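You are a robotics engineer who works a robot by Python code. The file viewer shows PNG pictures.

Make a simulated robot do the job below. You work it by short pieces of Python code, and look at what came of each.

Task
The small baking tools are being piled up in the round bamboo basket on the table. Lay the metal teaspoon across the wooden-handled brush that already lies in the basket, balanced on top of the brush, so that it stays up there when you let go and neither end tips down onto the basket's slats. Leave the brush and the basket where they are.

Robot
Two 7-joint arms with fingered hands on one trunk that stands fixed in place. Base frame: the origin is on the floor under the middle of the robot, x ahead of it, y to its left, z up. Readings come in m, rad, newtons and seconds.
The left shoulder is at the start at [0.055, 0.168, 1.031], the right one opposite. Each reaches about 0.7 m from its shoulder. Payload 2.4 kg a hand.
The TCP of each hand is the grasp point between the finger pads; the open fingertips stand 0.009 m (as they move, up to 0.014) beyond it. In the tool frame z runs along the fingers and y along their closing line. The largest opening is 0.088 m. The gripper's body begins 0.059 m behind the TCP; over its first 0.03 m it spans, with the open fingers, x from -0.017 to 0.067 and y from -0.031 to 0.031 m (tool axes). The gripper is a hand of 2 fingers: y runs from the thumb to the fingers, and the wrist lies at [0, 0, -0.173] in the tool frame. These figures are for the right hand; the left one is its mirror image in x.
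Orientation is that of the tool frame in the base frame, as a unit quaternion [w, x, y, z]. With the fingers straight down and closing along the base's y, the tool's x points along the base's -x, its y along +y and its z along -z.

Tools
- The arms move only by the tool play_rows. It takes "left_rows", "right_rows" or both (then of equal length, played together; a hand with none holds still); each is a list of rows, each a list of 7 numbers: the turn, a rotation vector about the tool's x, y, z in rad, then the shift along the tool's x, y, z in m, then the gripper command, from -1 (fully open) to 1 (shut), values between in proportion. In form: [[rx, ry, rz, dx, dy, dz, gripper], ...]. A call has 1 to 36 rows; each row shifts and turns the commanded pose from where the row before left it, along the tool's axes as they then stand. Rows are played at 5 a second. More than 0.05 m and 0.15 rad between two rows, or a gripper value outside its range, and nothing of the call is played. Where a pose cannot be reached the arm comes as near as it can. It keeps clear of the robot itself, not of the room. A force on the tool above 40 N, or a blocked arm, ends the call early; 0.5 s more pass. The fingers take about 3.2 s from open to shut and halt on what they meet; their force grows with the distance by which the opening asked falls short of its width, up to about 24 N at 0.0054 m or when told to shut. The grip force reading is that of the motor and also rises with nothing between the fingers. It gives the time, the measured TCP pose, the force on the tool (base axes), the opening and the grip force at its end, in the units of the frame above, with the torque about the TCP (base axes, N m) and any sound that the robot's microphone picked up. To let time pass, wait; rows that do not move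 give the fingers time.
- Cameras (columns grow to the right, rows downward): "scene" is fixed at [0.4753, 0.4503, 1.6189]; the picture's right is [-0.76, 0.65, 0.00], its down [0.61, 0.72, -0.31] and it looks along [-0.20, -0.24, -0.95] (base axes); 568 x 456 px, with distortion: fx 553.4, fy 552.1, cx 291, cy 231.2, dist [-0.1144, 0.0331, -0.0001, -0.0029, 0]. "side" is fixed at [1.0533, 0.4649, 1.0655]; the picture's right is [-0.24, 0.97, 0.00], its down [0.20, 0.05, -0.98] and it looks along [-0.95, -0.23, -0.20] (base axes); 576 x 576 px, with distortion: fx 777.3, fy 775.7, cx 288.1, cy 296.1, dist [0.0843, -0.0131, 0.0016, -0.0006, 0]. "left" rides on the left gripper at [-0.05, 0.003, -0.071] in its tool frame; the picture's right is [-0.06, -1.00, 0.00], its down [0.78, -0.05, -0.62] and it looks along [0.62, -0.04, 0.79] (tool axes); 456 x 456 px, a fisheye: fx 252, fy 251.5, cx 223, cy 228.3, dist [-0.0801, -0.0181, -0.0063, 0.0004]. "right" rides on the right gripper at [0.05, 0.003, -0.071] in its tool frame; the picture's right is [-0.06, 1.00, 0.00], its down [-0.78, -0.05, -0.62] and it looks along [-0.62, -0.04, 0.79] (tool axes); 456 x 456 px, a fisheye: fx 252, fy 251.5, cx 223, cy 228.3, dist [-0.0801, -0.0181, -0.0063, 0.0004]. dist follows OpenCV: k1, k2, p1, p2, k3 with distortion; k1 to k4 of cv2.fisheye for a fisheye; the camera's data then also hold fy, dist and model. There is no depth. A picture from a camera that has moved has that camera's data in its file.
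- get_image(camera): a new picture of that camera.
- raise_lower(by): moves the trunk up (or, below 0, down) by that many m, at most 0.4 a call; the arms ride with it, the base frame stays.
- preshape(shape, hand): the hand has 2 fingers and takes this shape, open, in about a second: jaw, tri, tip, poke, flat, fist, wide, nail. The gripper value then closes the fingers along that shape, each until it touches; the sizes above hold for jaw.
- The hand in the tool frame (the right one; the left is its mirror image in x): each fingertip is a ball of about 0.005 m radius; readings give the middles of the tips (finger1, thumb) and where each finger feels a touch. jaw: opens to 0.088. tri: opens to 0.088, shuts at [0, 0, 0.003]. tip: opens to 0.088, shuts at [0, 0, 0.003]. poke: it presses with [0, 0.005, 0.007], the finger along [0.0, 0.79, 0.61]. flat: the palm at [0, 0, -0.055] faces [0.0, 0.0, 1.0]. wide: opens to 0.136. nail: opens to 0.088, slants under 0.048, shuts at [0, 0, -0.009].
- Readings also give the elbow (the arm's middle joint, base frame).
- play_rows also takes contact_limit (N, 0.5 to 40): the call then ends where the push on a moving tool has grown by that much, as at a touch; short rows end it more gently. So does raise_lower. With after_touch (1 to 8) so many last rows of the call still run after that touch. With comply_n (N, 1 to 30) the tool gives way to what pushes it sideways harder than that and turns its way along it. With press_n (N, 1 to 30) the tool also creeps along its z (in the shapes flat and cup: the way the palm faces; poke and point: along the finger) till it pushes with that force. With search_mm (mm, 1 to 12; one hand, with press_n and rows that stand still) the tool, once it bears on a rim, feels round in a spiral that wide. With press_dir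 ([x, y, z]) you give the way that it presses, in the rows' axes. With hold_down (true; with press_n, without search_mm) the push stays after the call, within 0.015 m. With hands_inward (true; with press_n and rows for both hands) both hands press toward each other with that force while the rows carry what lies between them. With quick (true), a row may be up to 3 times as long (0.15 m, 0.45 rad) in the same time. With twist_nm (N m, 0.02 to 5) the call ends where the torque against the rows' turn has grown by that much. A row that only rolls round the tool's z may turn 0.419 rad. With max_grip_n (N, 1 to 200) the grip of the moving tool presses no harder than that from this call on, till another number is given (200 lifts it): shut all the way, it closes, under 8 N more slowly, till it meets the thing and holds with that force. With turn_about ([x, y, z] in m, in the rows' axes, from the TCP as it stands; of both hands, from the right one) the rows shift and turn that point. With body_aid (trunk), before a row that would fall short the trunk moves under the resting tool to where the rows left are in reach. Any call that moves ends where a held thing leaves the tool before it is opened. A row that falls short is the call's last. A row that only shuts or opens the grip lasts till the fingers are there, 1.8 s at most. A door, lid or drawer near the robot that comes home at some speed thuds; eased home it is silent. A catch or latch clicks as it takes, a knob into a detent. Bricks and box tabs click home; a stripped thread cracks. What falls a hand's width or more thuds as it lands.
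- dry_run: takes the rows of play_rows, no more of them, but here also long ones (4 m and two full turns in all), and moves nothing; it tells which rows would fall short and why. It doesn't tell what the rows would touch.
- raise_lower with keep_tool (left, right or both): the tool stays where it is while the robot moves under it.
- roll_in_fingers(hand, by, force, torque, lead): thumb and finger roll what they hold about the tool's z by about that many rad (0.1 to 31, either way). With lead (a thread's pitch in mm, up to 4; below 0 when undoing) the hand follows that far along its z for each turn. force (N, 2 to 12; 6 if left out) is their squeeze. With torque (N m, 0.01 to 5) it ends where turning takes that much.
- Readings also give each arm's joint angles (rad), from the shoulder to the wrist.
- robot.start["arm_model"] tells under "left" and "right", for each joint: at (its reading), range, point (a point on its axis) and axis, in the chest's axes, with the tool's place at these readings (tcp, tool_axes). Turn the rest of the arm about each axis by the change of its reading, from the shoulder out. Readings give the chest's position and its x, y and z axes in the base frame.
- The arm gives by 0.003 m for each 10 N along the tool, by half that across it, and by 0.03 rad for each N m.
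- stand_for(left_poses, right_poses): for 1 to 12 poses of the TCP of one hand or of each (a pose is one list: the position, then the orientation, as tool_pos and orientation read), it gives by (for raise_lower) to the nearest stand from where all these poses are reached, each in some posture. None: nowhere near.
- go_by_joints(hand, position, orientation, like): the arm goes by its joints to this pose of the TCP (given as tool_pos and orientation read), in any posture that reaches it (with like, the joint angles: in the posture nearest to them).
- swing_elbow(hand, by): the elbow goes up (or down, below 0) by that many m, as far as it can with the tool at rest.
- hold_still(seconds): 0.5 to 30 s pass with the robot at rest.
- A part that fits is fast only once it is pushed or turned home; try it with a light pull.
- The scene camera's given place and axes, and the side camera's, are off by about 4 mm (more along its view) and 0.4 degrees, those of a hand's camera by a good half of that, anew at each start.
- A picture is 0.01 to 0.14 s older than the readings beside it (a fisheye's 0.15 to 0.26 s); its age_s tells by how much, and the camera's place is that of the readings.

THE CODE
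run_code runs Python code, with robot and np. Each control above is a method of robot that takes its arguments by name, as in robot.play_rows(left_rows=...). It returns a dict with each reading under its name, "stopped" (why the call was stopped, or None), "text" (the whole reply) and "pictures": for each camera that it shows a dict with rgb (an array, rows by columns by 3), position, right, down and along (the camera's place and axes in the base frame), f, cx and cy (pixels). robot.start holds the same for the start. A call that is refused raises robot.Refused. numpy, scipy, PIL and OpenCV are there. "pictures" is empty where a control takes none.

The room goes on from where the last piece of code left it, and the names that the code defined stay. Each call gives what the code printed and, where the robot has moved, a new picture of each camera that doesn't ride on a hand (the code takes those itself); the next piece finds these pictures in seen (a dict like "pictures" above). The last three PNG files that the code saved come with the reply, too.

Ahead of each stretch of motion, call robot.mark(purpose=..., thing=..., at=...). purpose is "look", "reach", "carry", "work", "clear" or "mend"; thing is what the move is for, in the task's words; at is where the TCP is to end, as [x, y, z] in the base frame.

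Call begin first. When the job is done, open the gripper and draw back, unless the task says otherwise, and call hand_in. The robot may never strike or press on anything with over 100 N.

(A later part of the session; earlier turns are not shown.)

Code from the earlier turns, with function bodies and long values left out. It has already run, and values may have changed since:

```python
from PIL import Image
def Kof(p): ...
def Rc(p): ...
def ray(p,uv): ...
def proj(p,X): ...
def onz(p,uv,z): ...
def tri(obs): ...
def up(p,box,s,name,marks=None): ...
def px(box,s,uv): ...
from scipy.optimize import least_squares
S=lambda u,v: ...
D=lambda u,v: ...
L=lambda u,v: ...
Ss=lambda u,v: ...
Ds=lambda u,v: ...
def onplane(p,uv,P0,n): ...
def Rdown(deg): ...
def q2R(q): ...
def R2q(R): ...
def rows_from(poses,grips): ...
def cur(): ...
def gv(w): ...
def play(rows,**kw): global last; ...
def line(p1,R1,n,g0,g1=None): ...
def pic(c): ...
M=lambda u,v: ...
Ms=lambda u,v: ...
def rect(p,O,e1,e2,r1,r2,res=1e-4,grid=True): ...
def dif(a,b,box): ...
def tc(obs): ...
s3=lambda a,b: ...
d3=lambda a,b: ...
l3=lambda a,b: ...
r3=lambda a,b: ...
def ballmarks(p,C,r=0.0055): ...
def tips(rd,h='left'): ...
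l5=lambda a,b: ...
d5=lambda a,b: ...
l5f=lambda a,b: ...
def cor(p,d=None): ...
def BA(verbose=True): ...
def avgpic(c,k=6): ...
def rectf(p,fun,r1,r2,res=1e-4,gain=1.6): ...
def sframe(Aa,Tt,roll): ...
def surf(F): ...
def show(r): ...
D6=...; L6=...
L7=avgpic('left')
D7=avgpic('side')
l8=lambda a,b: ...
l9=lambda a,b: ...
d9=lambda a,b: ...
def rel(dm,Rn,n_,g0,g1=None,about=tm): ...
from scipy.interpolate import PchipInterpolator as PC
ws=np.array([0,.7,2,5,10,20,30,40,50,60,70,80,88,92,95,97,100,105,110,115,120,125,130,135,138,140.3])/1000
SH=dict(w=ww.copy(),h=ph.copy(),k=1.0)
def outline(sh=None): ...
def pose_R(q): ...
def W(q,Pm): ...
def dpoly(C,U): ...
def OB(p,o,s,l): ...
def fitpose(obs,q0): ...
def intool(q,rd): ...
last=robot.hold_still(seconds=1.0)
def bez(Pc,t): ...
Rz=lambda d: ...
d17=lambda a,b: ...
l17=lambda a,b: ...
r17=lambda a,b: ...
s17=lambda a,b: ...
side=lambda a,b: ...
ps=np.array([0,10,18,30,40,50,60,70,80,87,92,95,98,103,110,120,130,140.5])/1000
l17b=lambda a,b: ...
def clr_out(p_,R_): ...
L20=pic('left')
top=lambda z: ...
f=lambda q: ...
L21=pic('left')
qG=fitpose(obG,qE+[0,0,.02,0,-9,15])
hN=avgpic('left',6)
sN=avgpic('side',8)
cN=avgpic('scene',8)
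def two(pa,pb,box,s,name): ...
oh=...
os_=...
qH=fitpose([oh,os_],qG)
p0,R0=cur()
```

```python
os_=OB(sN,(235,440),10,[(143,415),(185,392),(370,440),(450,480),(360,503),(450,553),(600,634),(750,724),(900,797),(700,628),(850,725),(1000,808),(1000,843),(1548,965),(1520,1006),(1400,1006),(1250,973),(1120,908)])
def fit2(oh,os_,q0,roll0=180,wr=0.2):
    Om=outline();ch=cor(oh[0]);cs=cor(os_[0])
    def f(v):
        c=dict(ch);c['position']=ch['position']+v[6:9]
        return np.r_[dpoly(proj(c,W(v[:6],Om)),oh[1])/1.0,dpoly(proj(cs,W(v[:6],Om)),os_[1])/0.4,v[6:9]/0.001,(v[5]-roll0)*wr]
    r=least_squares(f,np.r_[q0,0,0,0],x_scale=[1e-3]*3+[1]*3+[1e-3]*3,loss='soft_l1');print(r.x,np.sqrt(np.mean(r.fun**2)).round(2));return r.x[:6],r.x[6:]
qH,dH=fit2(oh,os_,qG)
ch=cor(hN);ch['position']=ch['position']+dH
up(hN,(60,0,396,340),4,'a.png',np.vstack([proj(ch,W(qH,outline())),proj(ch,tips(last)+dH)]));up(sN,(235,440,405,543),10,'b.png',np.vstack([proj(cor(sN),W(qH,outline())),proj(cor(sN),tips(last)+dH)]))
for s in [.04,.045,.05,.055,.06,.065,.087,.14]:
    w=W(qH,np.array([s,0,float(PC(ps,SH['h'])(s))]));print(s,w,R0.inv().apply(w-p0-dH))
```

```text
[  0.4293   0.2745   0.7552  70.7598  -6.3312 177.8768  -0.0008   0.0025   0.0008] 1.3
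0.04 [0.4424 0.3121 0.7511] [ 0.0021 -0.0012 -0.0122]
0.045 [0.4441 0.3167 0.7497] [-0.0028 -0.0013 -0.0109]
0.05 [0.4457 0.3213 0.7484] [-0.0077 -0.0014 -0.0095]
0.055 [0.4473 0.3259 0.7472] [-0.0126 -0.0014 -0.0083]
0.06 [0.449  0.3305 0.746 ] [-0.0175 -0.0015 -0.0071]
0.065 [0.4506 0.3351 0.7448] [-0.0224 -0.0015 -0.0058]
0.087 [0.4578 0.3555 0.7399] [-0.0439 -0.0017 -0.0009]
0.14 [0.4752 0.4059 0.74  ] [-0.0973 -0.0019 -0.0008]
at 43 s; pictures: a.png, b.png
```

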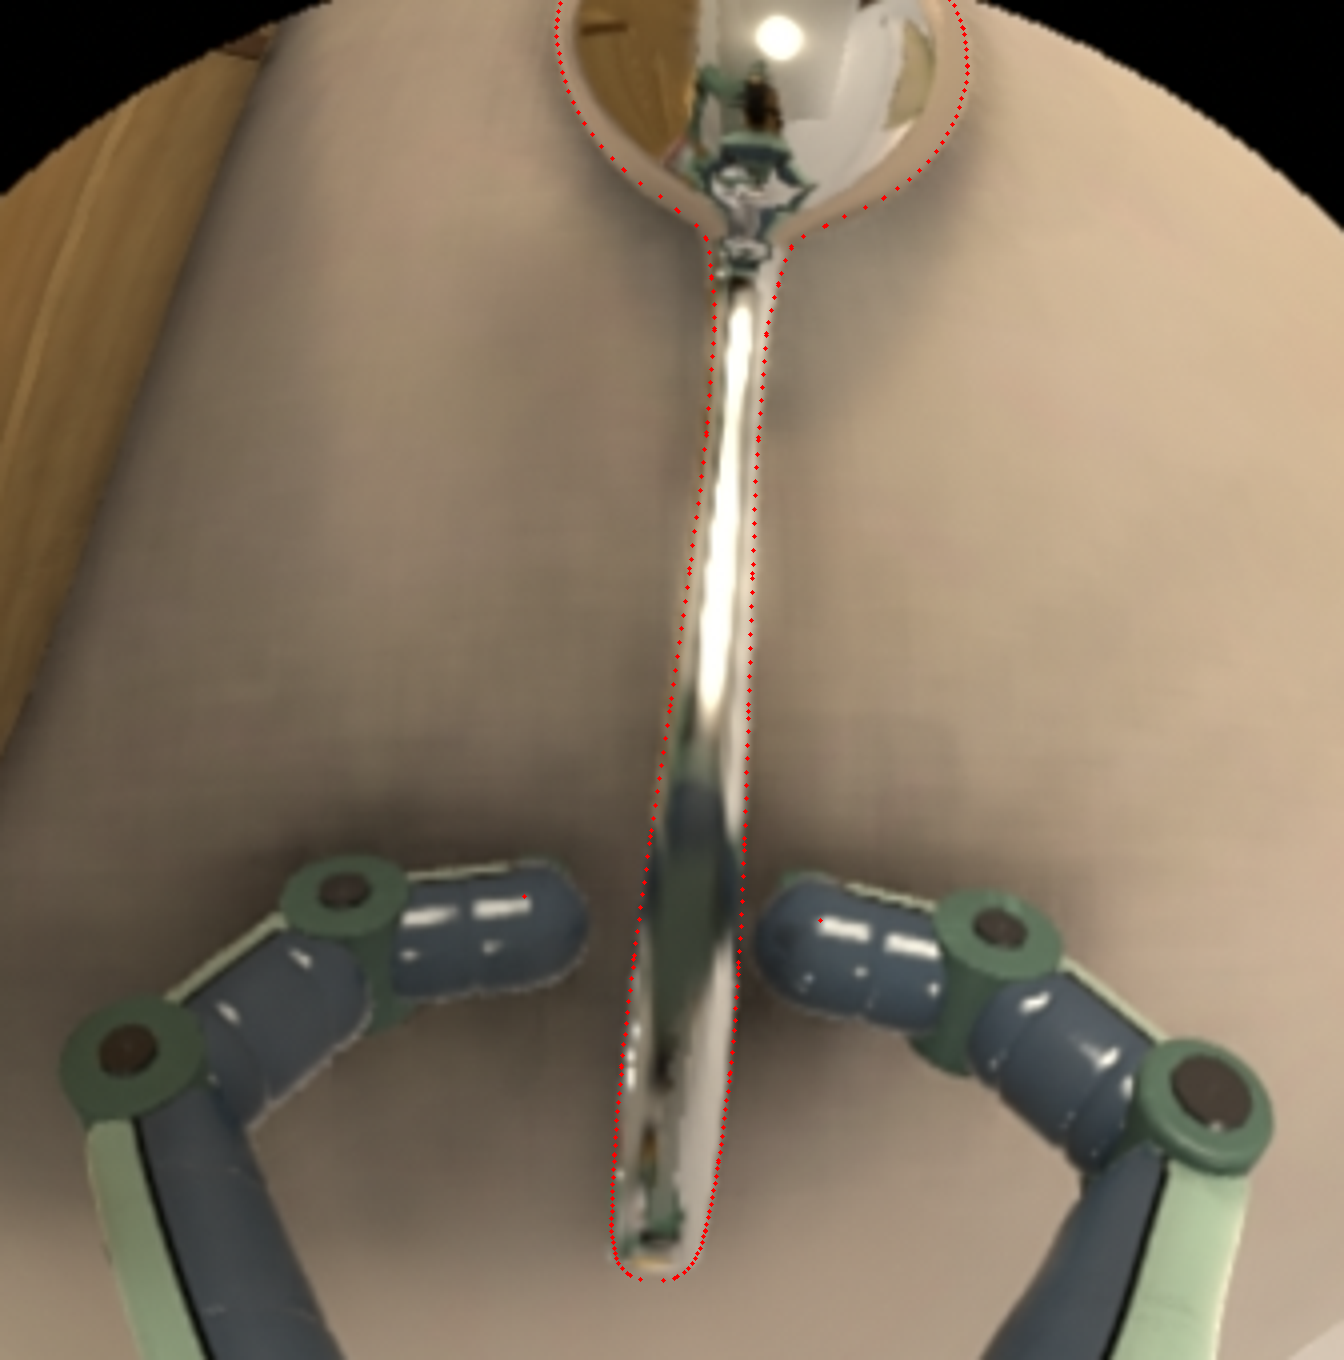

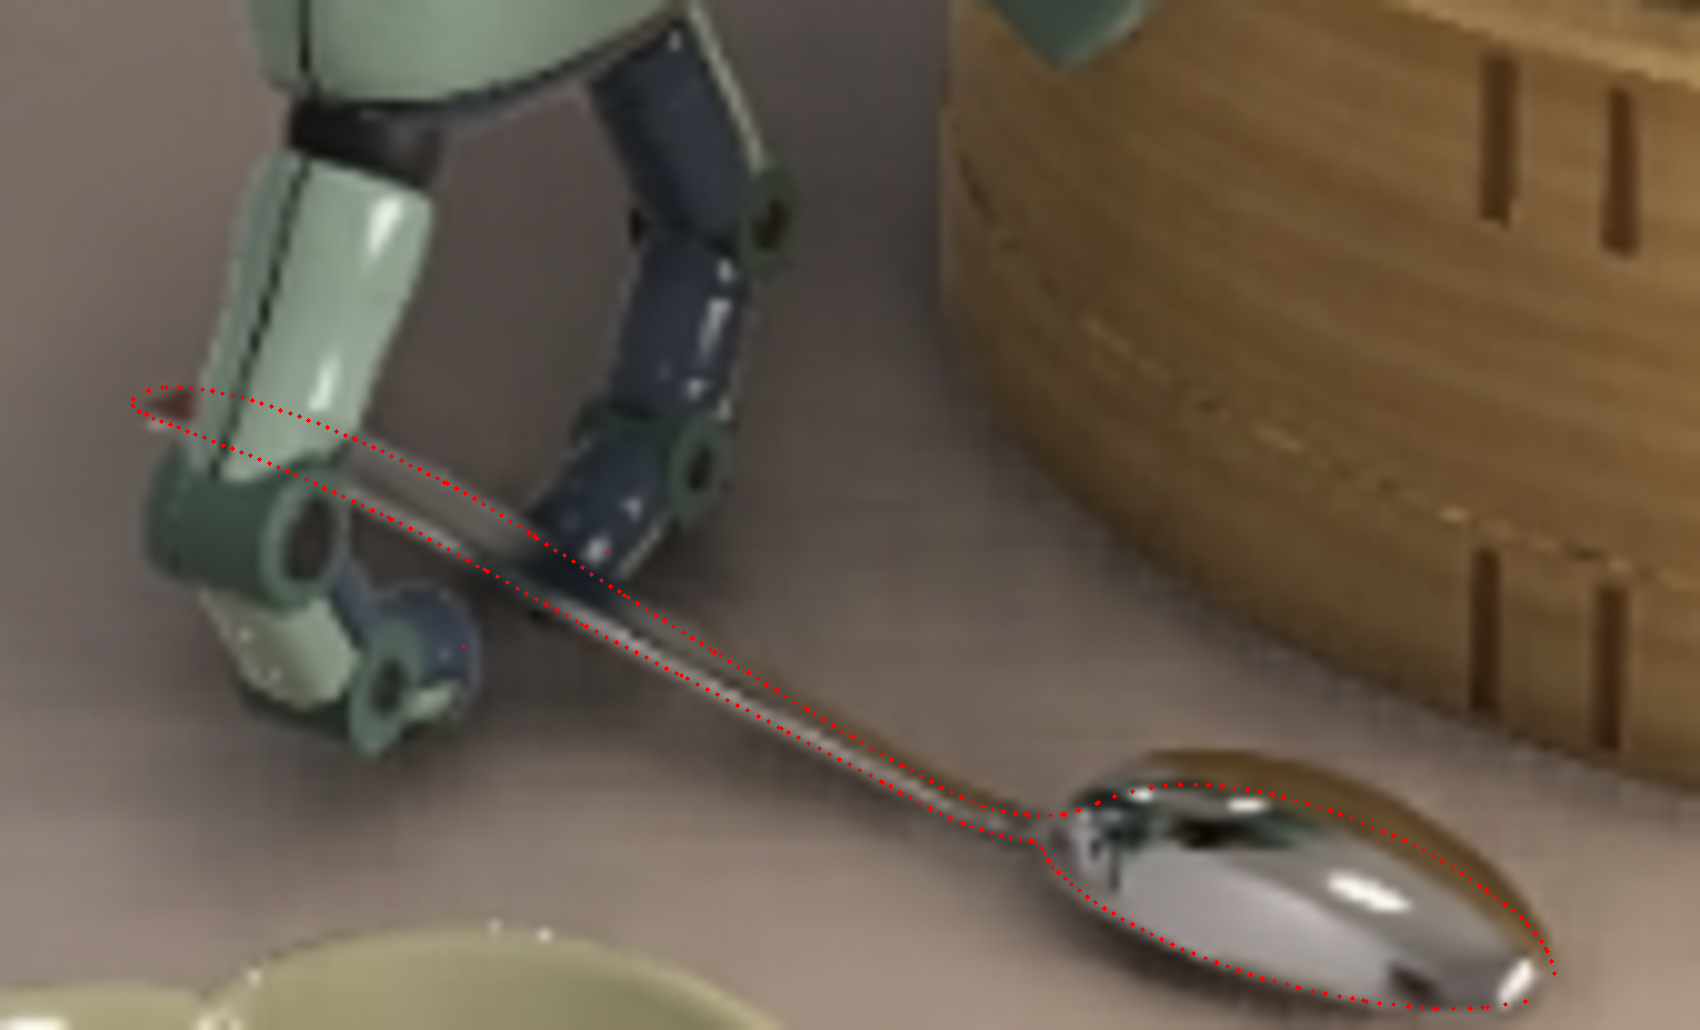

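```python
Tb=tri([(ch,px((60,0),4,(815,940))),(cor(sN),px((235,440),10,(424,649)))]);print(Tb)
Tb=Tb[0] if isinstance(Tb,tuple) else Tb
print('thumb in spoon',pose_R(qH).inv().apply(Tb-qH[:3]),'tool',R0.inv().apply(Tb-p0))
Fb=onz(ch,px((60,0),4,(527,922)),Tb[2]);print(Fb,'f1 in spoon',pose_R(qH).inv().apply(Fb-qH[:3]),R0.inv().apply(Fb-p0))
def circ(c,C,r=.0052,n=40):
    d=C-c['position'];d/=np.linalg.norm(d);a=np.cross(d,[0,0,1.]);a/=np.linalg.norm(a);b=np.cross(d,a);t=np.linspace(0,2*np.pi,n)
    return proj(c,C+r*(np.outer(np.cos(t),a)+np.outer(np.sin(t),b)))
up(sN,(255,475,315,520),24,'b.png',np.vstack([circ(cor(sN),Tb),circ(cor(sN),Fb)]));up(hN,(160,195,300,275),10,'a.png',np.vstack([circ(ch,Tb),circ(ch,Fb)]));
```

```text
(array([0.4525, 0.3071, 0.7462]), [array([0.1, 1. ]), array([0.3, 0.3])])
thumb in spoon [0.0392 0.0109 0.0052] tool [ 0.0015 -0.0108 -0.008 ]
[0.43   0.3158 0.7462] f1 in spoon [ 0.0399 -0.0131  0.0042] [ 0.0005  0.0133 -0.0081]
at 43 s; pictures: b.png, a.png
```

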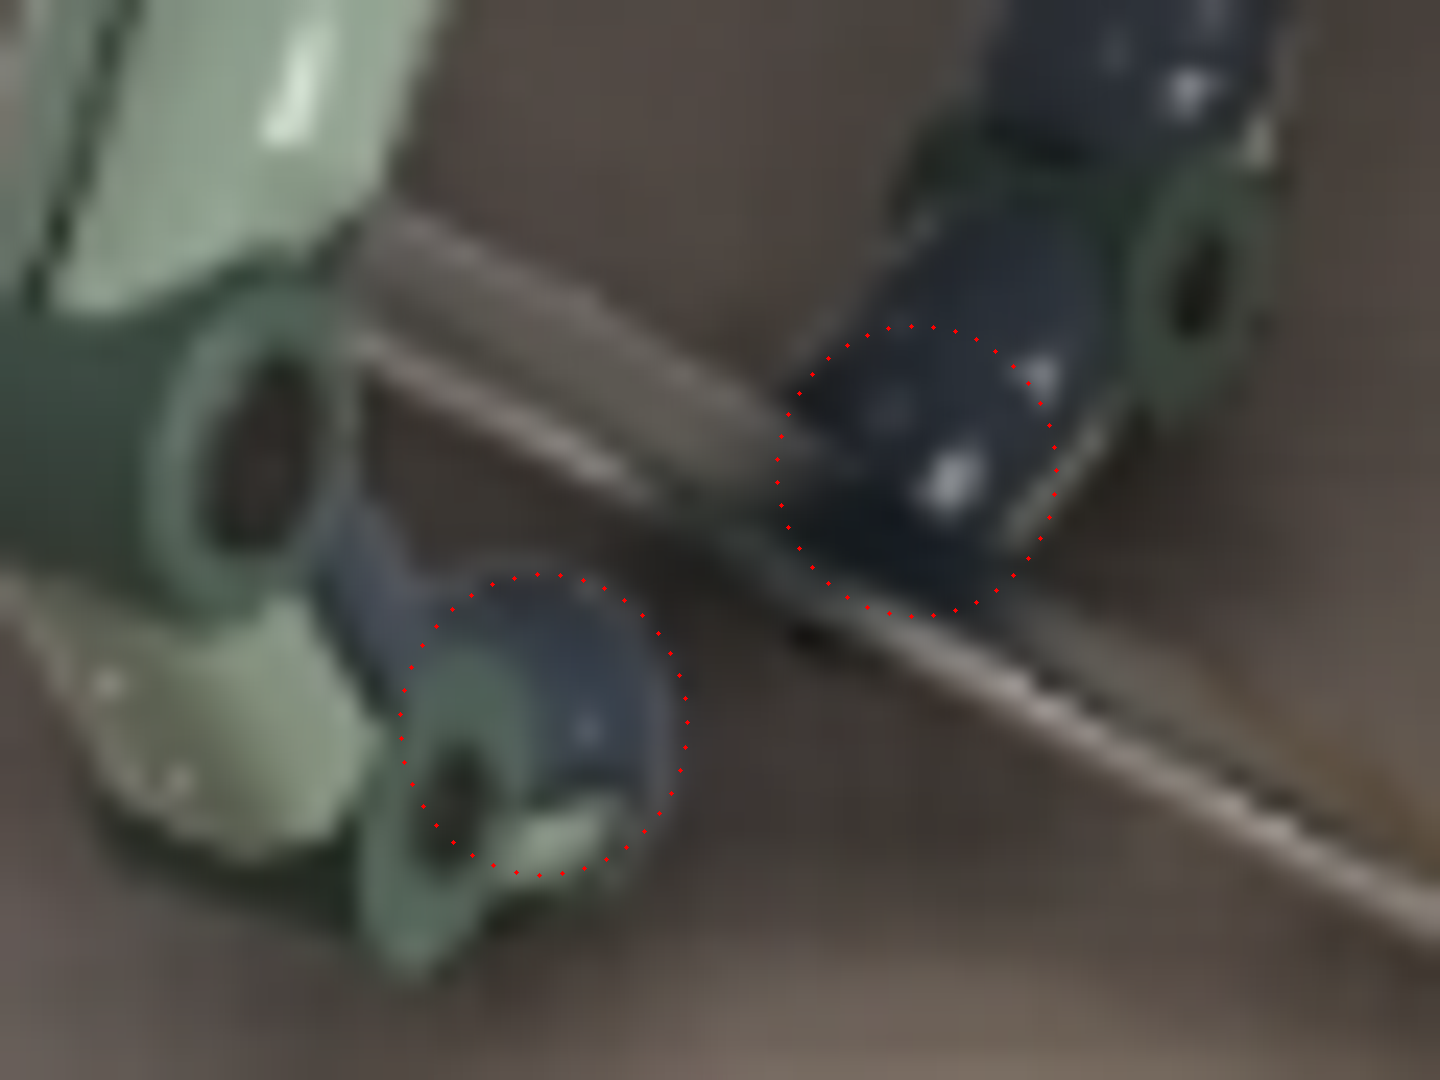

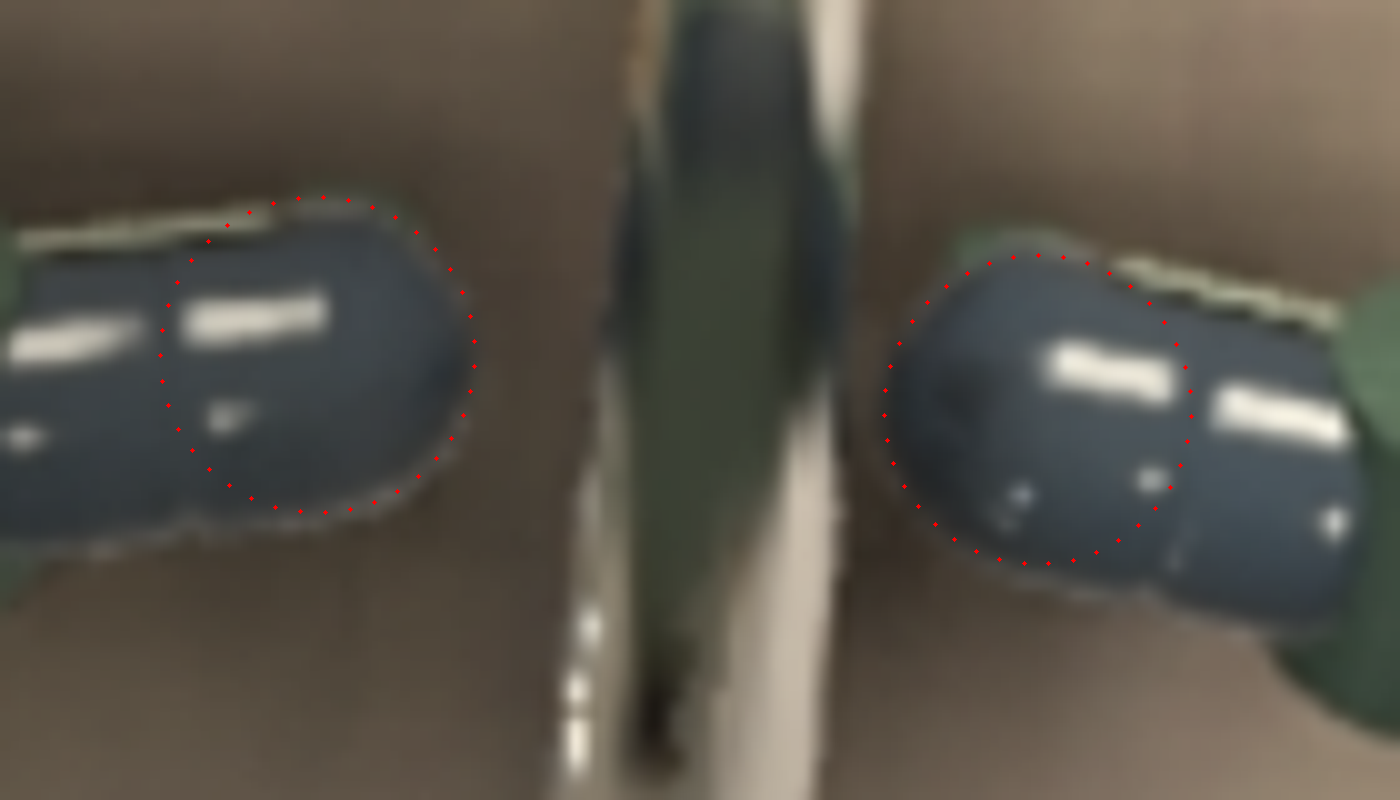

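```python
p0,R0=cur()
d=np.array([-0.013,-0.0008,-0.0009])
robot.mark(purpose='mend',thing='metal teaspoon',at=[float(v) for v in p0+R0.apply(d)])
g=gv(0.0135)
rd24=play([[0,0,0,*(d*k),g] for k in (0.3,0.45,0.25)]+[[0,0,0,0,0,0,g]]*2)
L24=avgpic('left',6);D24=avgpic('side',10)
up(D24,(265,478,325,523),24,'b.png');up(L24,(60,0,396,380),4,'a.png');
```

```text
time_s: 44.4
left_tool_pos: [0.4455, 0.3214, 0.7399]
left_orientation: [0.001, -0.582, 0.813, -0.001]
left_contact_force: [-0.2, -0.5, -0.5]
left_mean force: [0.07, 0.14, -0.17]
left_torque: [-0.02, -0.01, 0.01]
left_gripper_width: 0.012
left_grip_force: 0.0
left_fingertips: [[-0.0006, 0.0119, -0.0074], [-0.0003, -0.012, -0.0085]]
left_joint angles: [-1.101, 2.334, 0.511, 1.412, -1.114, 0.838, -0.024]
left joints allow a turn about the tool's z of: [2.967, -3.142]
at 44 s; pictures: scene, side, b.png, a.png
```

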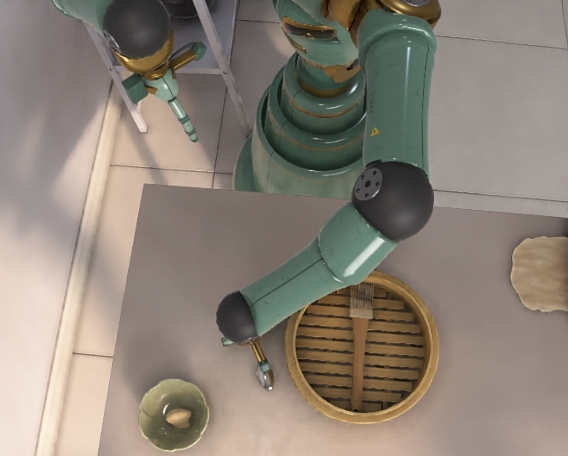

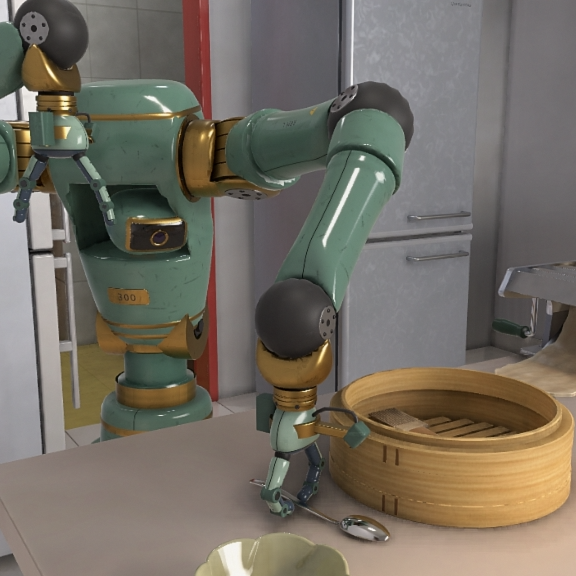

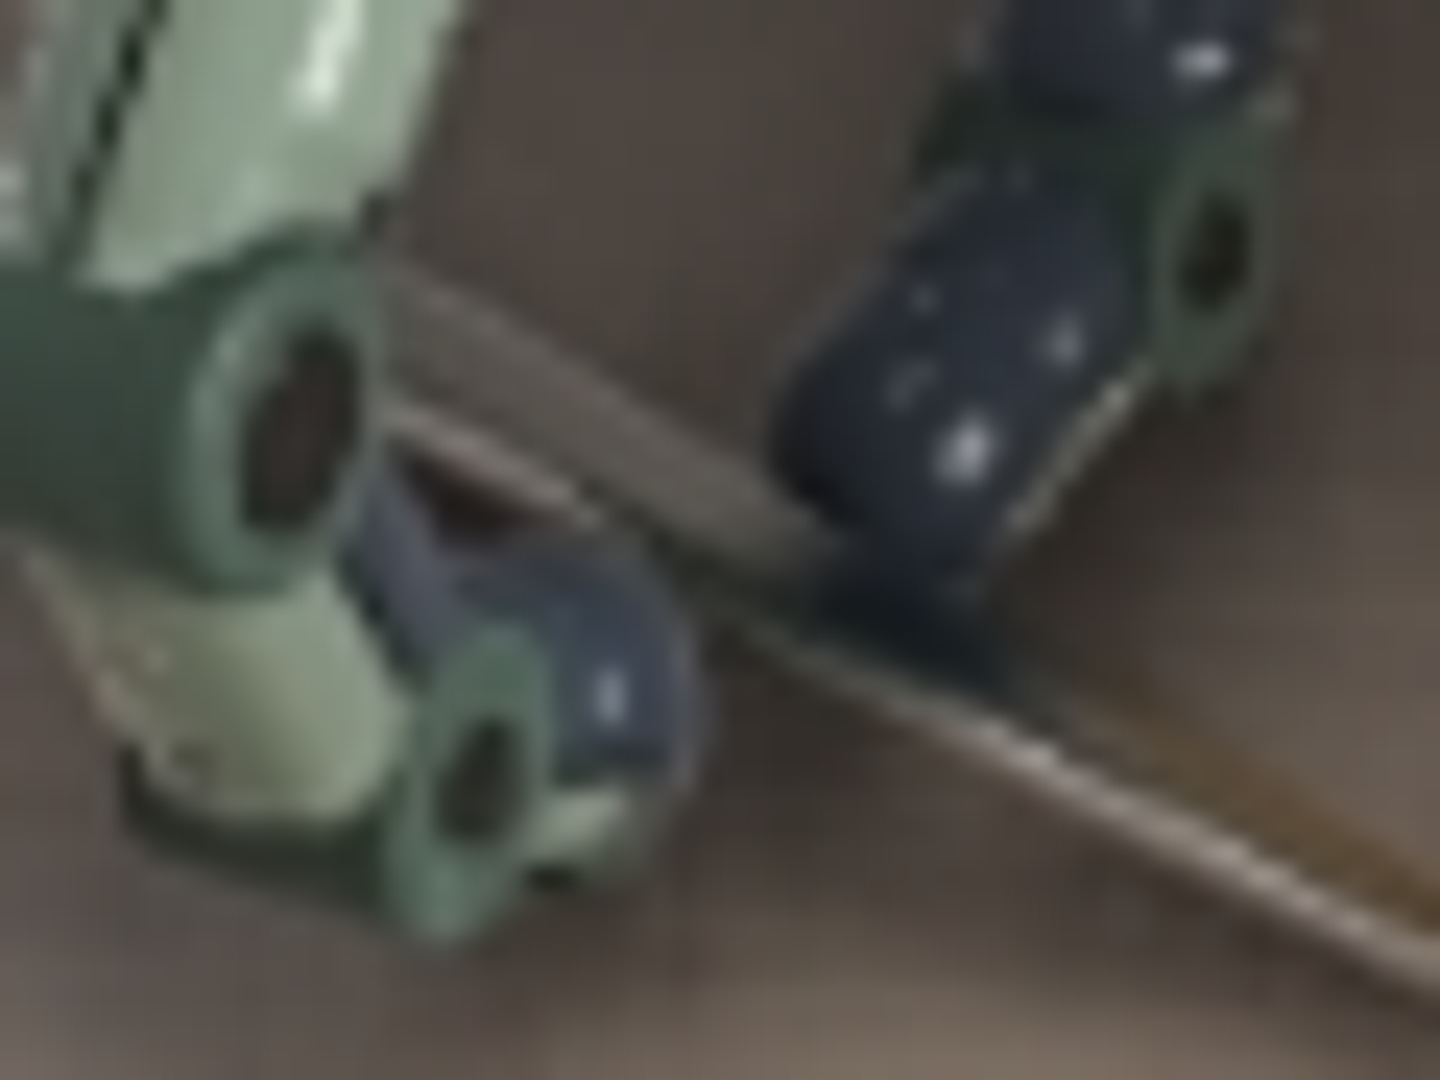

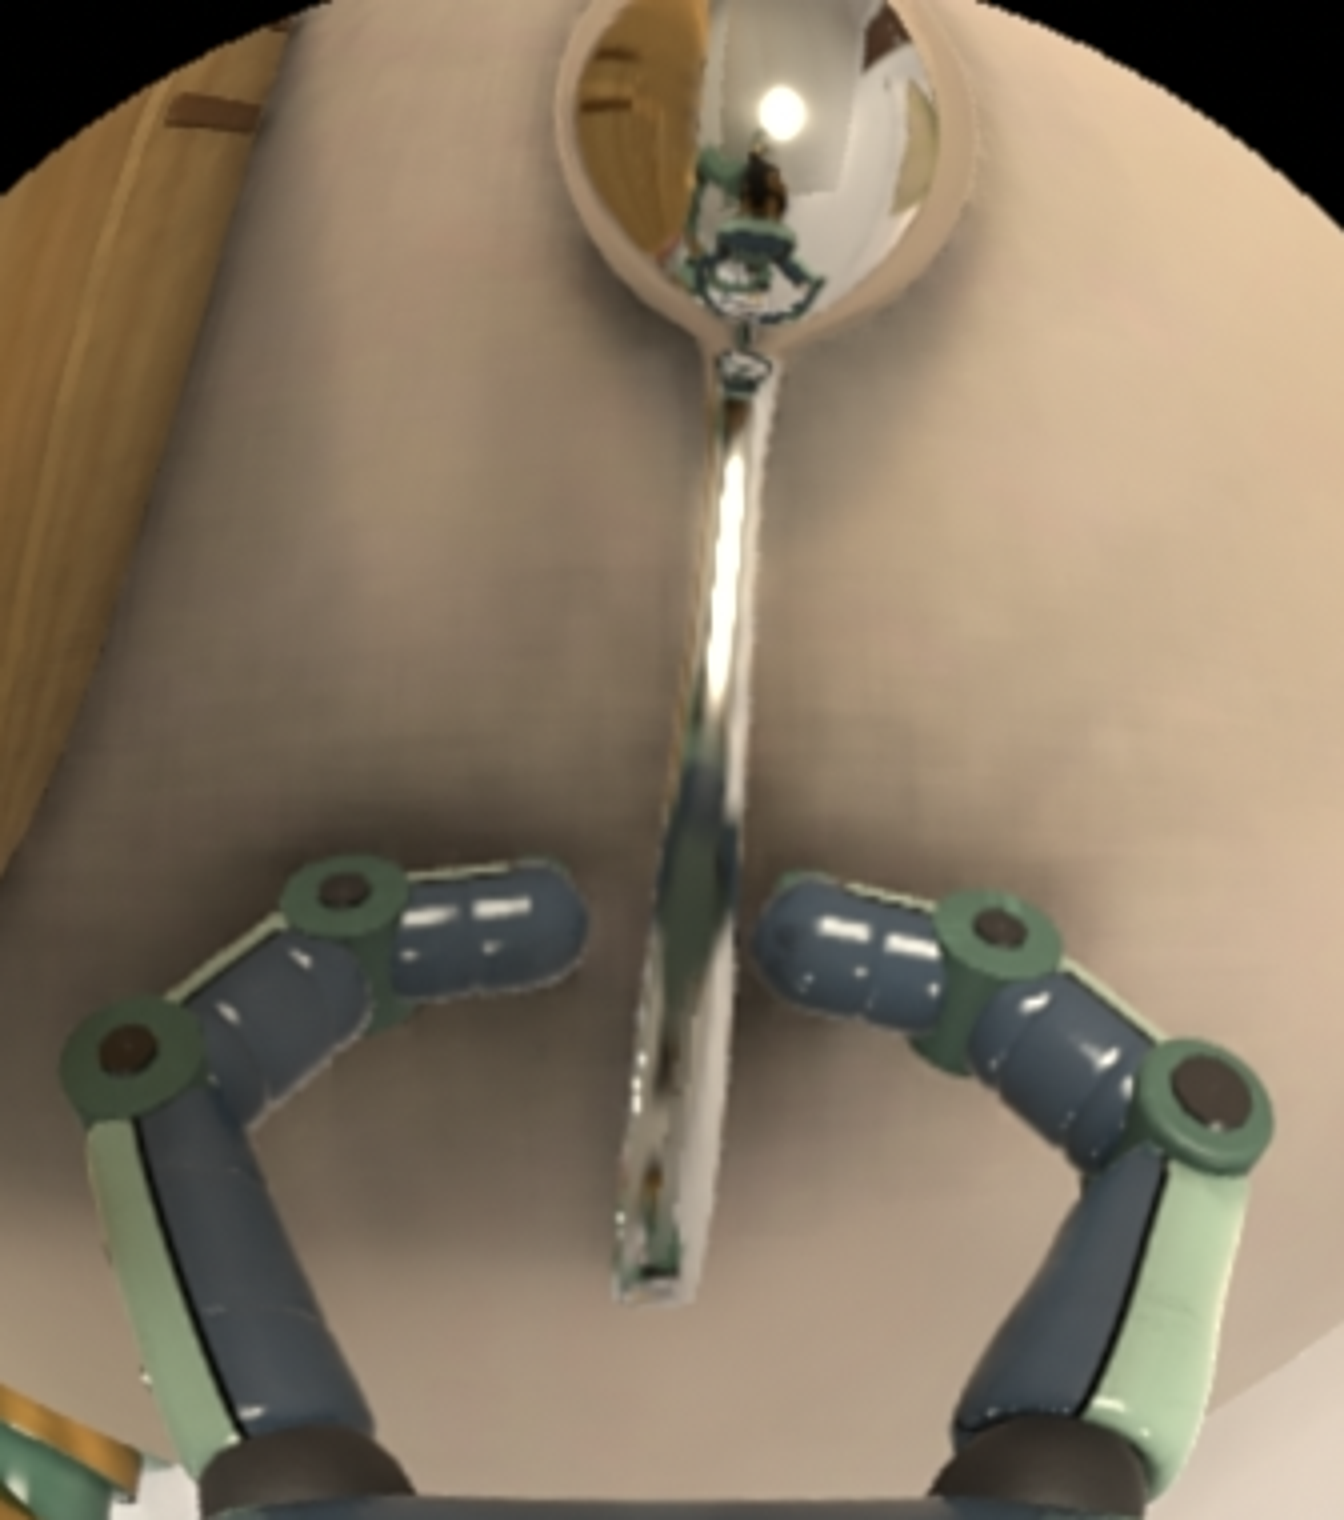

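```python
oh=OB(L24,(60,0),4,[(612,1280),(626,1100),(645,950),(666,790),(686,640),(703,480),(704,360),(650,305),(590,232),(556,120),(696,1285),(718,1120),(737,950),(747,780),(754,620),(765,470),(784,368),(860,325),(935,255),(978,140),(655,1305)])
def fitcam(oh,q):
    Om=W(q,outline());c0=cor(oh[0])
    def f(v):
        c=dict(c0);c['position']=c0['position']+v
        return np.r_[dpoly(proj(c,Om),oh[1]),v/0.002]
    r=least_squares(f,np.zeros(3),x_scale=1e-3,loss='soft_l1');c=dict(c0);c['position']=c0['position']+r.x;print('cam shift',r.x,np.sqrt(np.mean(r.fun**2)).round(2));return c
c24=fitcam(oh,qH)
Tb=tri([(c24,px((60,0),4,(816,940))),(cor(D24),px((265,478),24,(560,688)))]);Fb=tri([(c24,px((60,0),4,(527,925))),(cor(D24),px((265,478),24,(908,445)))]);print(Tb,Fb)
Tb,Fb=Tb[0],Fb[0]
for B in (Tb,Fb):
    v=pose_R(qH).inv().apply(B-qH[:3]);print(v,'h',PC(ps,SH['h'])(v[0]))
up(D24,(265,478,325,523),24,'b.png',np.vstack([circ(cor(D24),Tb),circ(cor(D24),Fb),proj(cor(D24),W(qH,outline()))]));up(L24,(160,195,300,275),10,'a.png',np.vstack([circ(c24,Tb),circ(c24,Fb),proj(c24,W(qH,outline()))]));
```

```text
cam shift [-0.0039 -0.0018  0.0009] 1.13
(array([0.4551, 0.317 , 0.7475]), [array([-0.1, -1.1]), array([-0.3, -0.3])]) (array([0.4324, 0.3247, 0.7469]), [array([-0.1, -1.7]), array([-0.5, -0.5])])
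[0.0492 0.0103 0.0026] h 0.0011783371506948592
[ 0.049  -0.0138  0.0024] h 0.0011488461161449437
at 44 s; pictures: b.png, a.png
```

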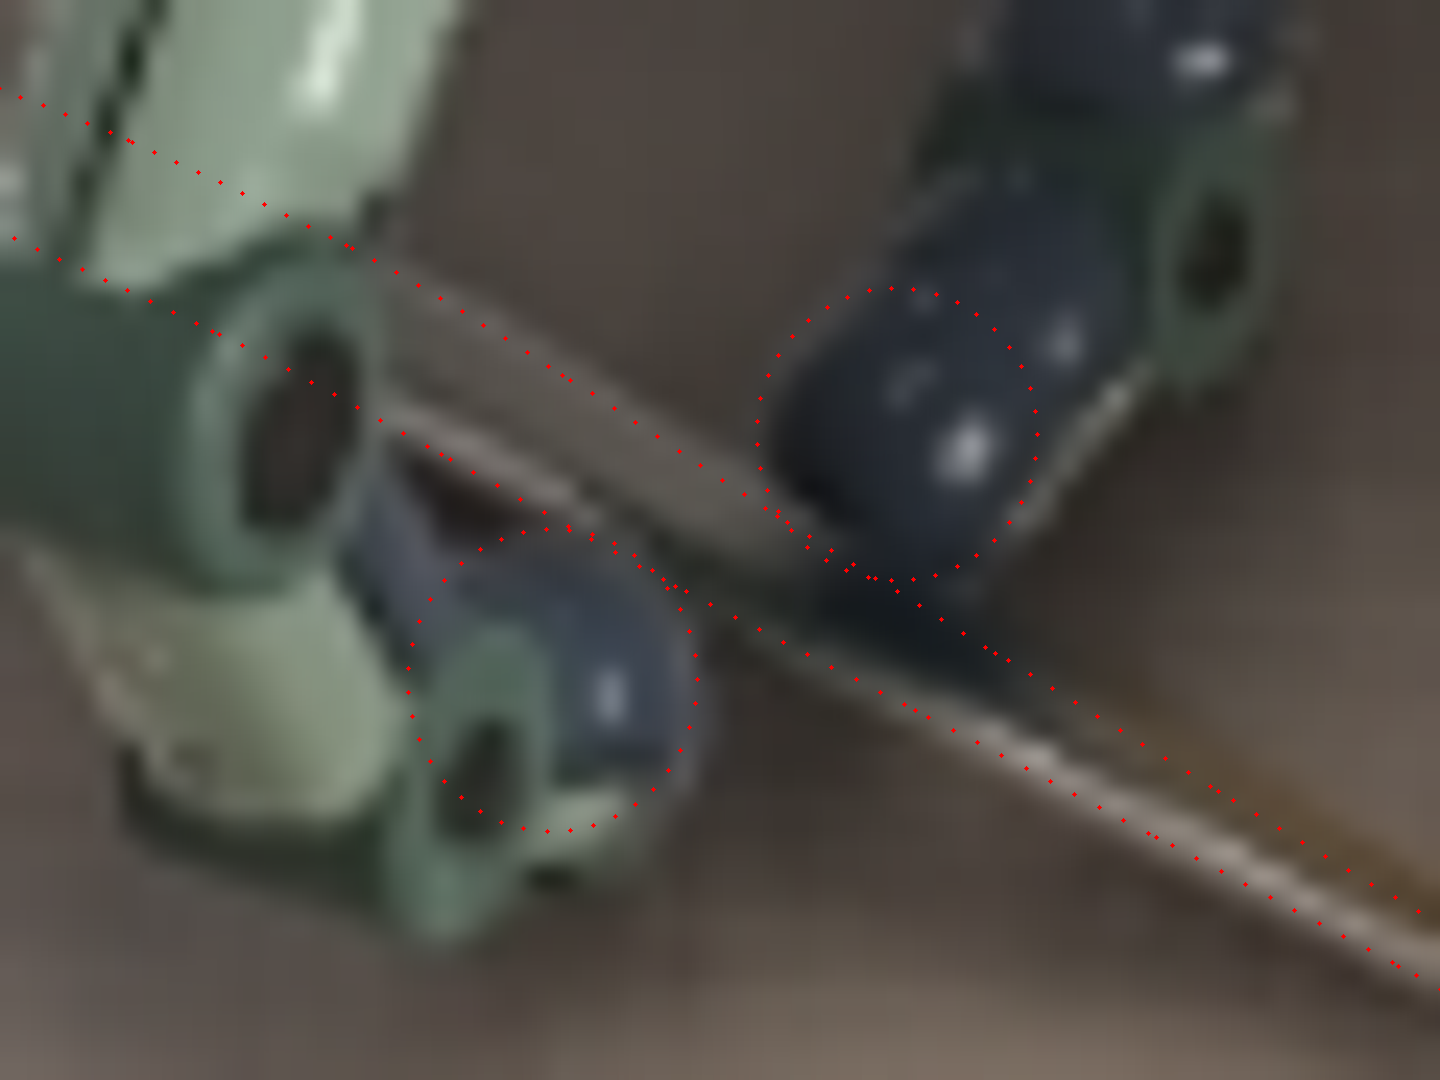

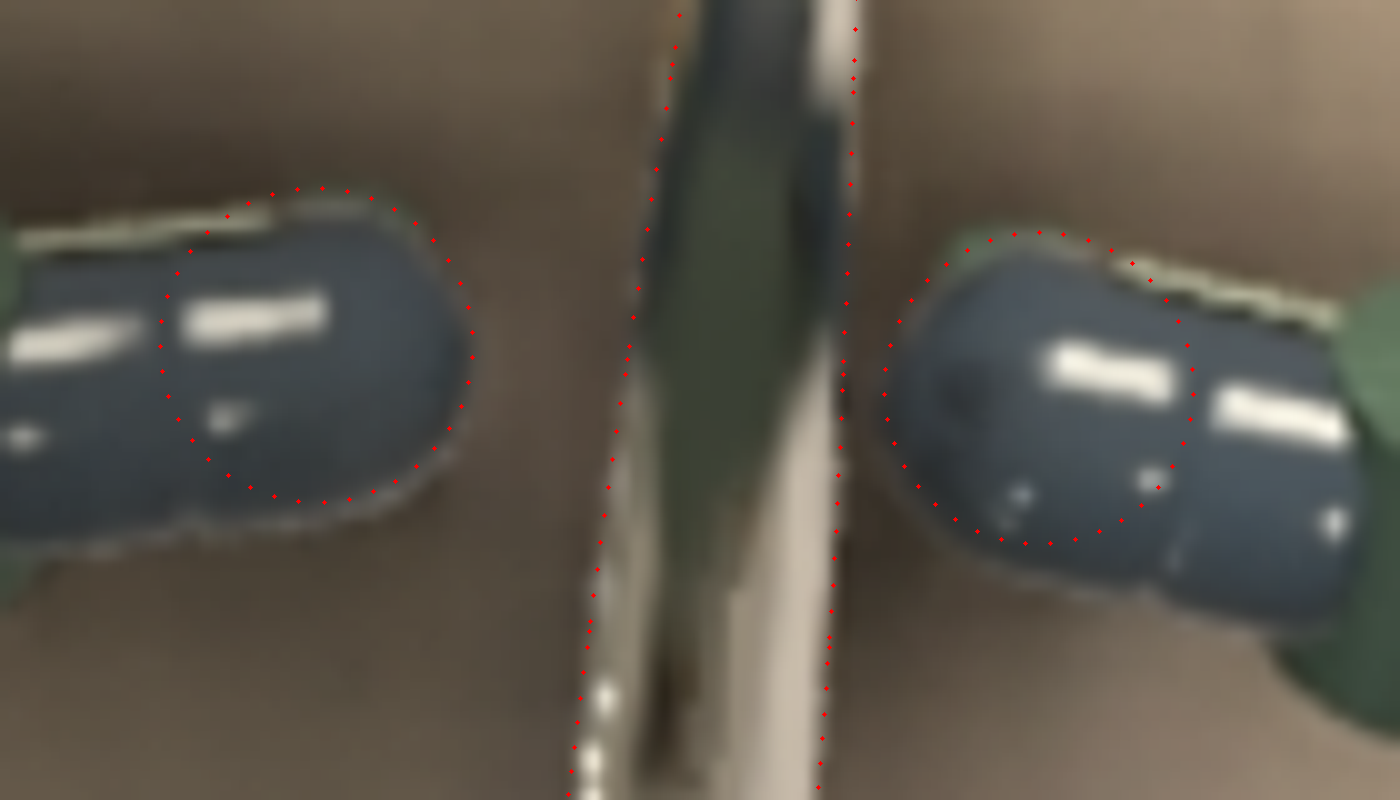

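```python
d=np.array([-0.003,-0.0016,-0.0003])
rd25=play([[0,0,0,*(d*k),g] for k in (0.6,0.4)]+[[0,0,0,0,0,0,g]]*1)
L25=avgpic('left',6);D25=avgpic('side',10)
up(D25,(265,478,325,523),24,'b.png');up(L25,(60,0,396,380),4,'a.png');
```

```text
time_s: 45.1
left_tool_pos: [0.4486, 0.3252, 0.7412]
left_orientation: [0.002, -0.582, 0.813, 0.0]
left_contact_force: [-0.1, -0.4, -0.2]
left_torque: [0.0, -0.01, 0.01]
left_gripper_width: 0.012
left_grip_force: 0.1
left_fingertips: [[-0.0006, 0.0119, -0.0074], [-0.0003, -0.012, -0.0085]]
left_joint angles: [-1.11, 2.335, 0.52, 1.389, -1.103, 0.845, -0.044]
left joints allow a turn about the tool's z of: [2.967, -3.316]
at 45 s; pictures: scene, side, b.png, a.png
```

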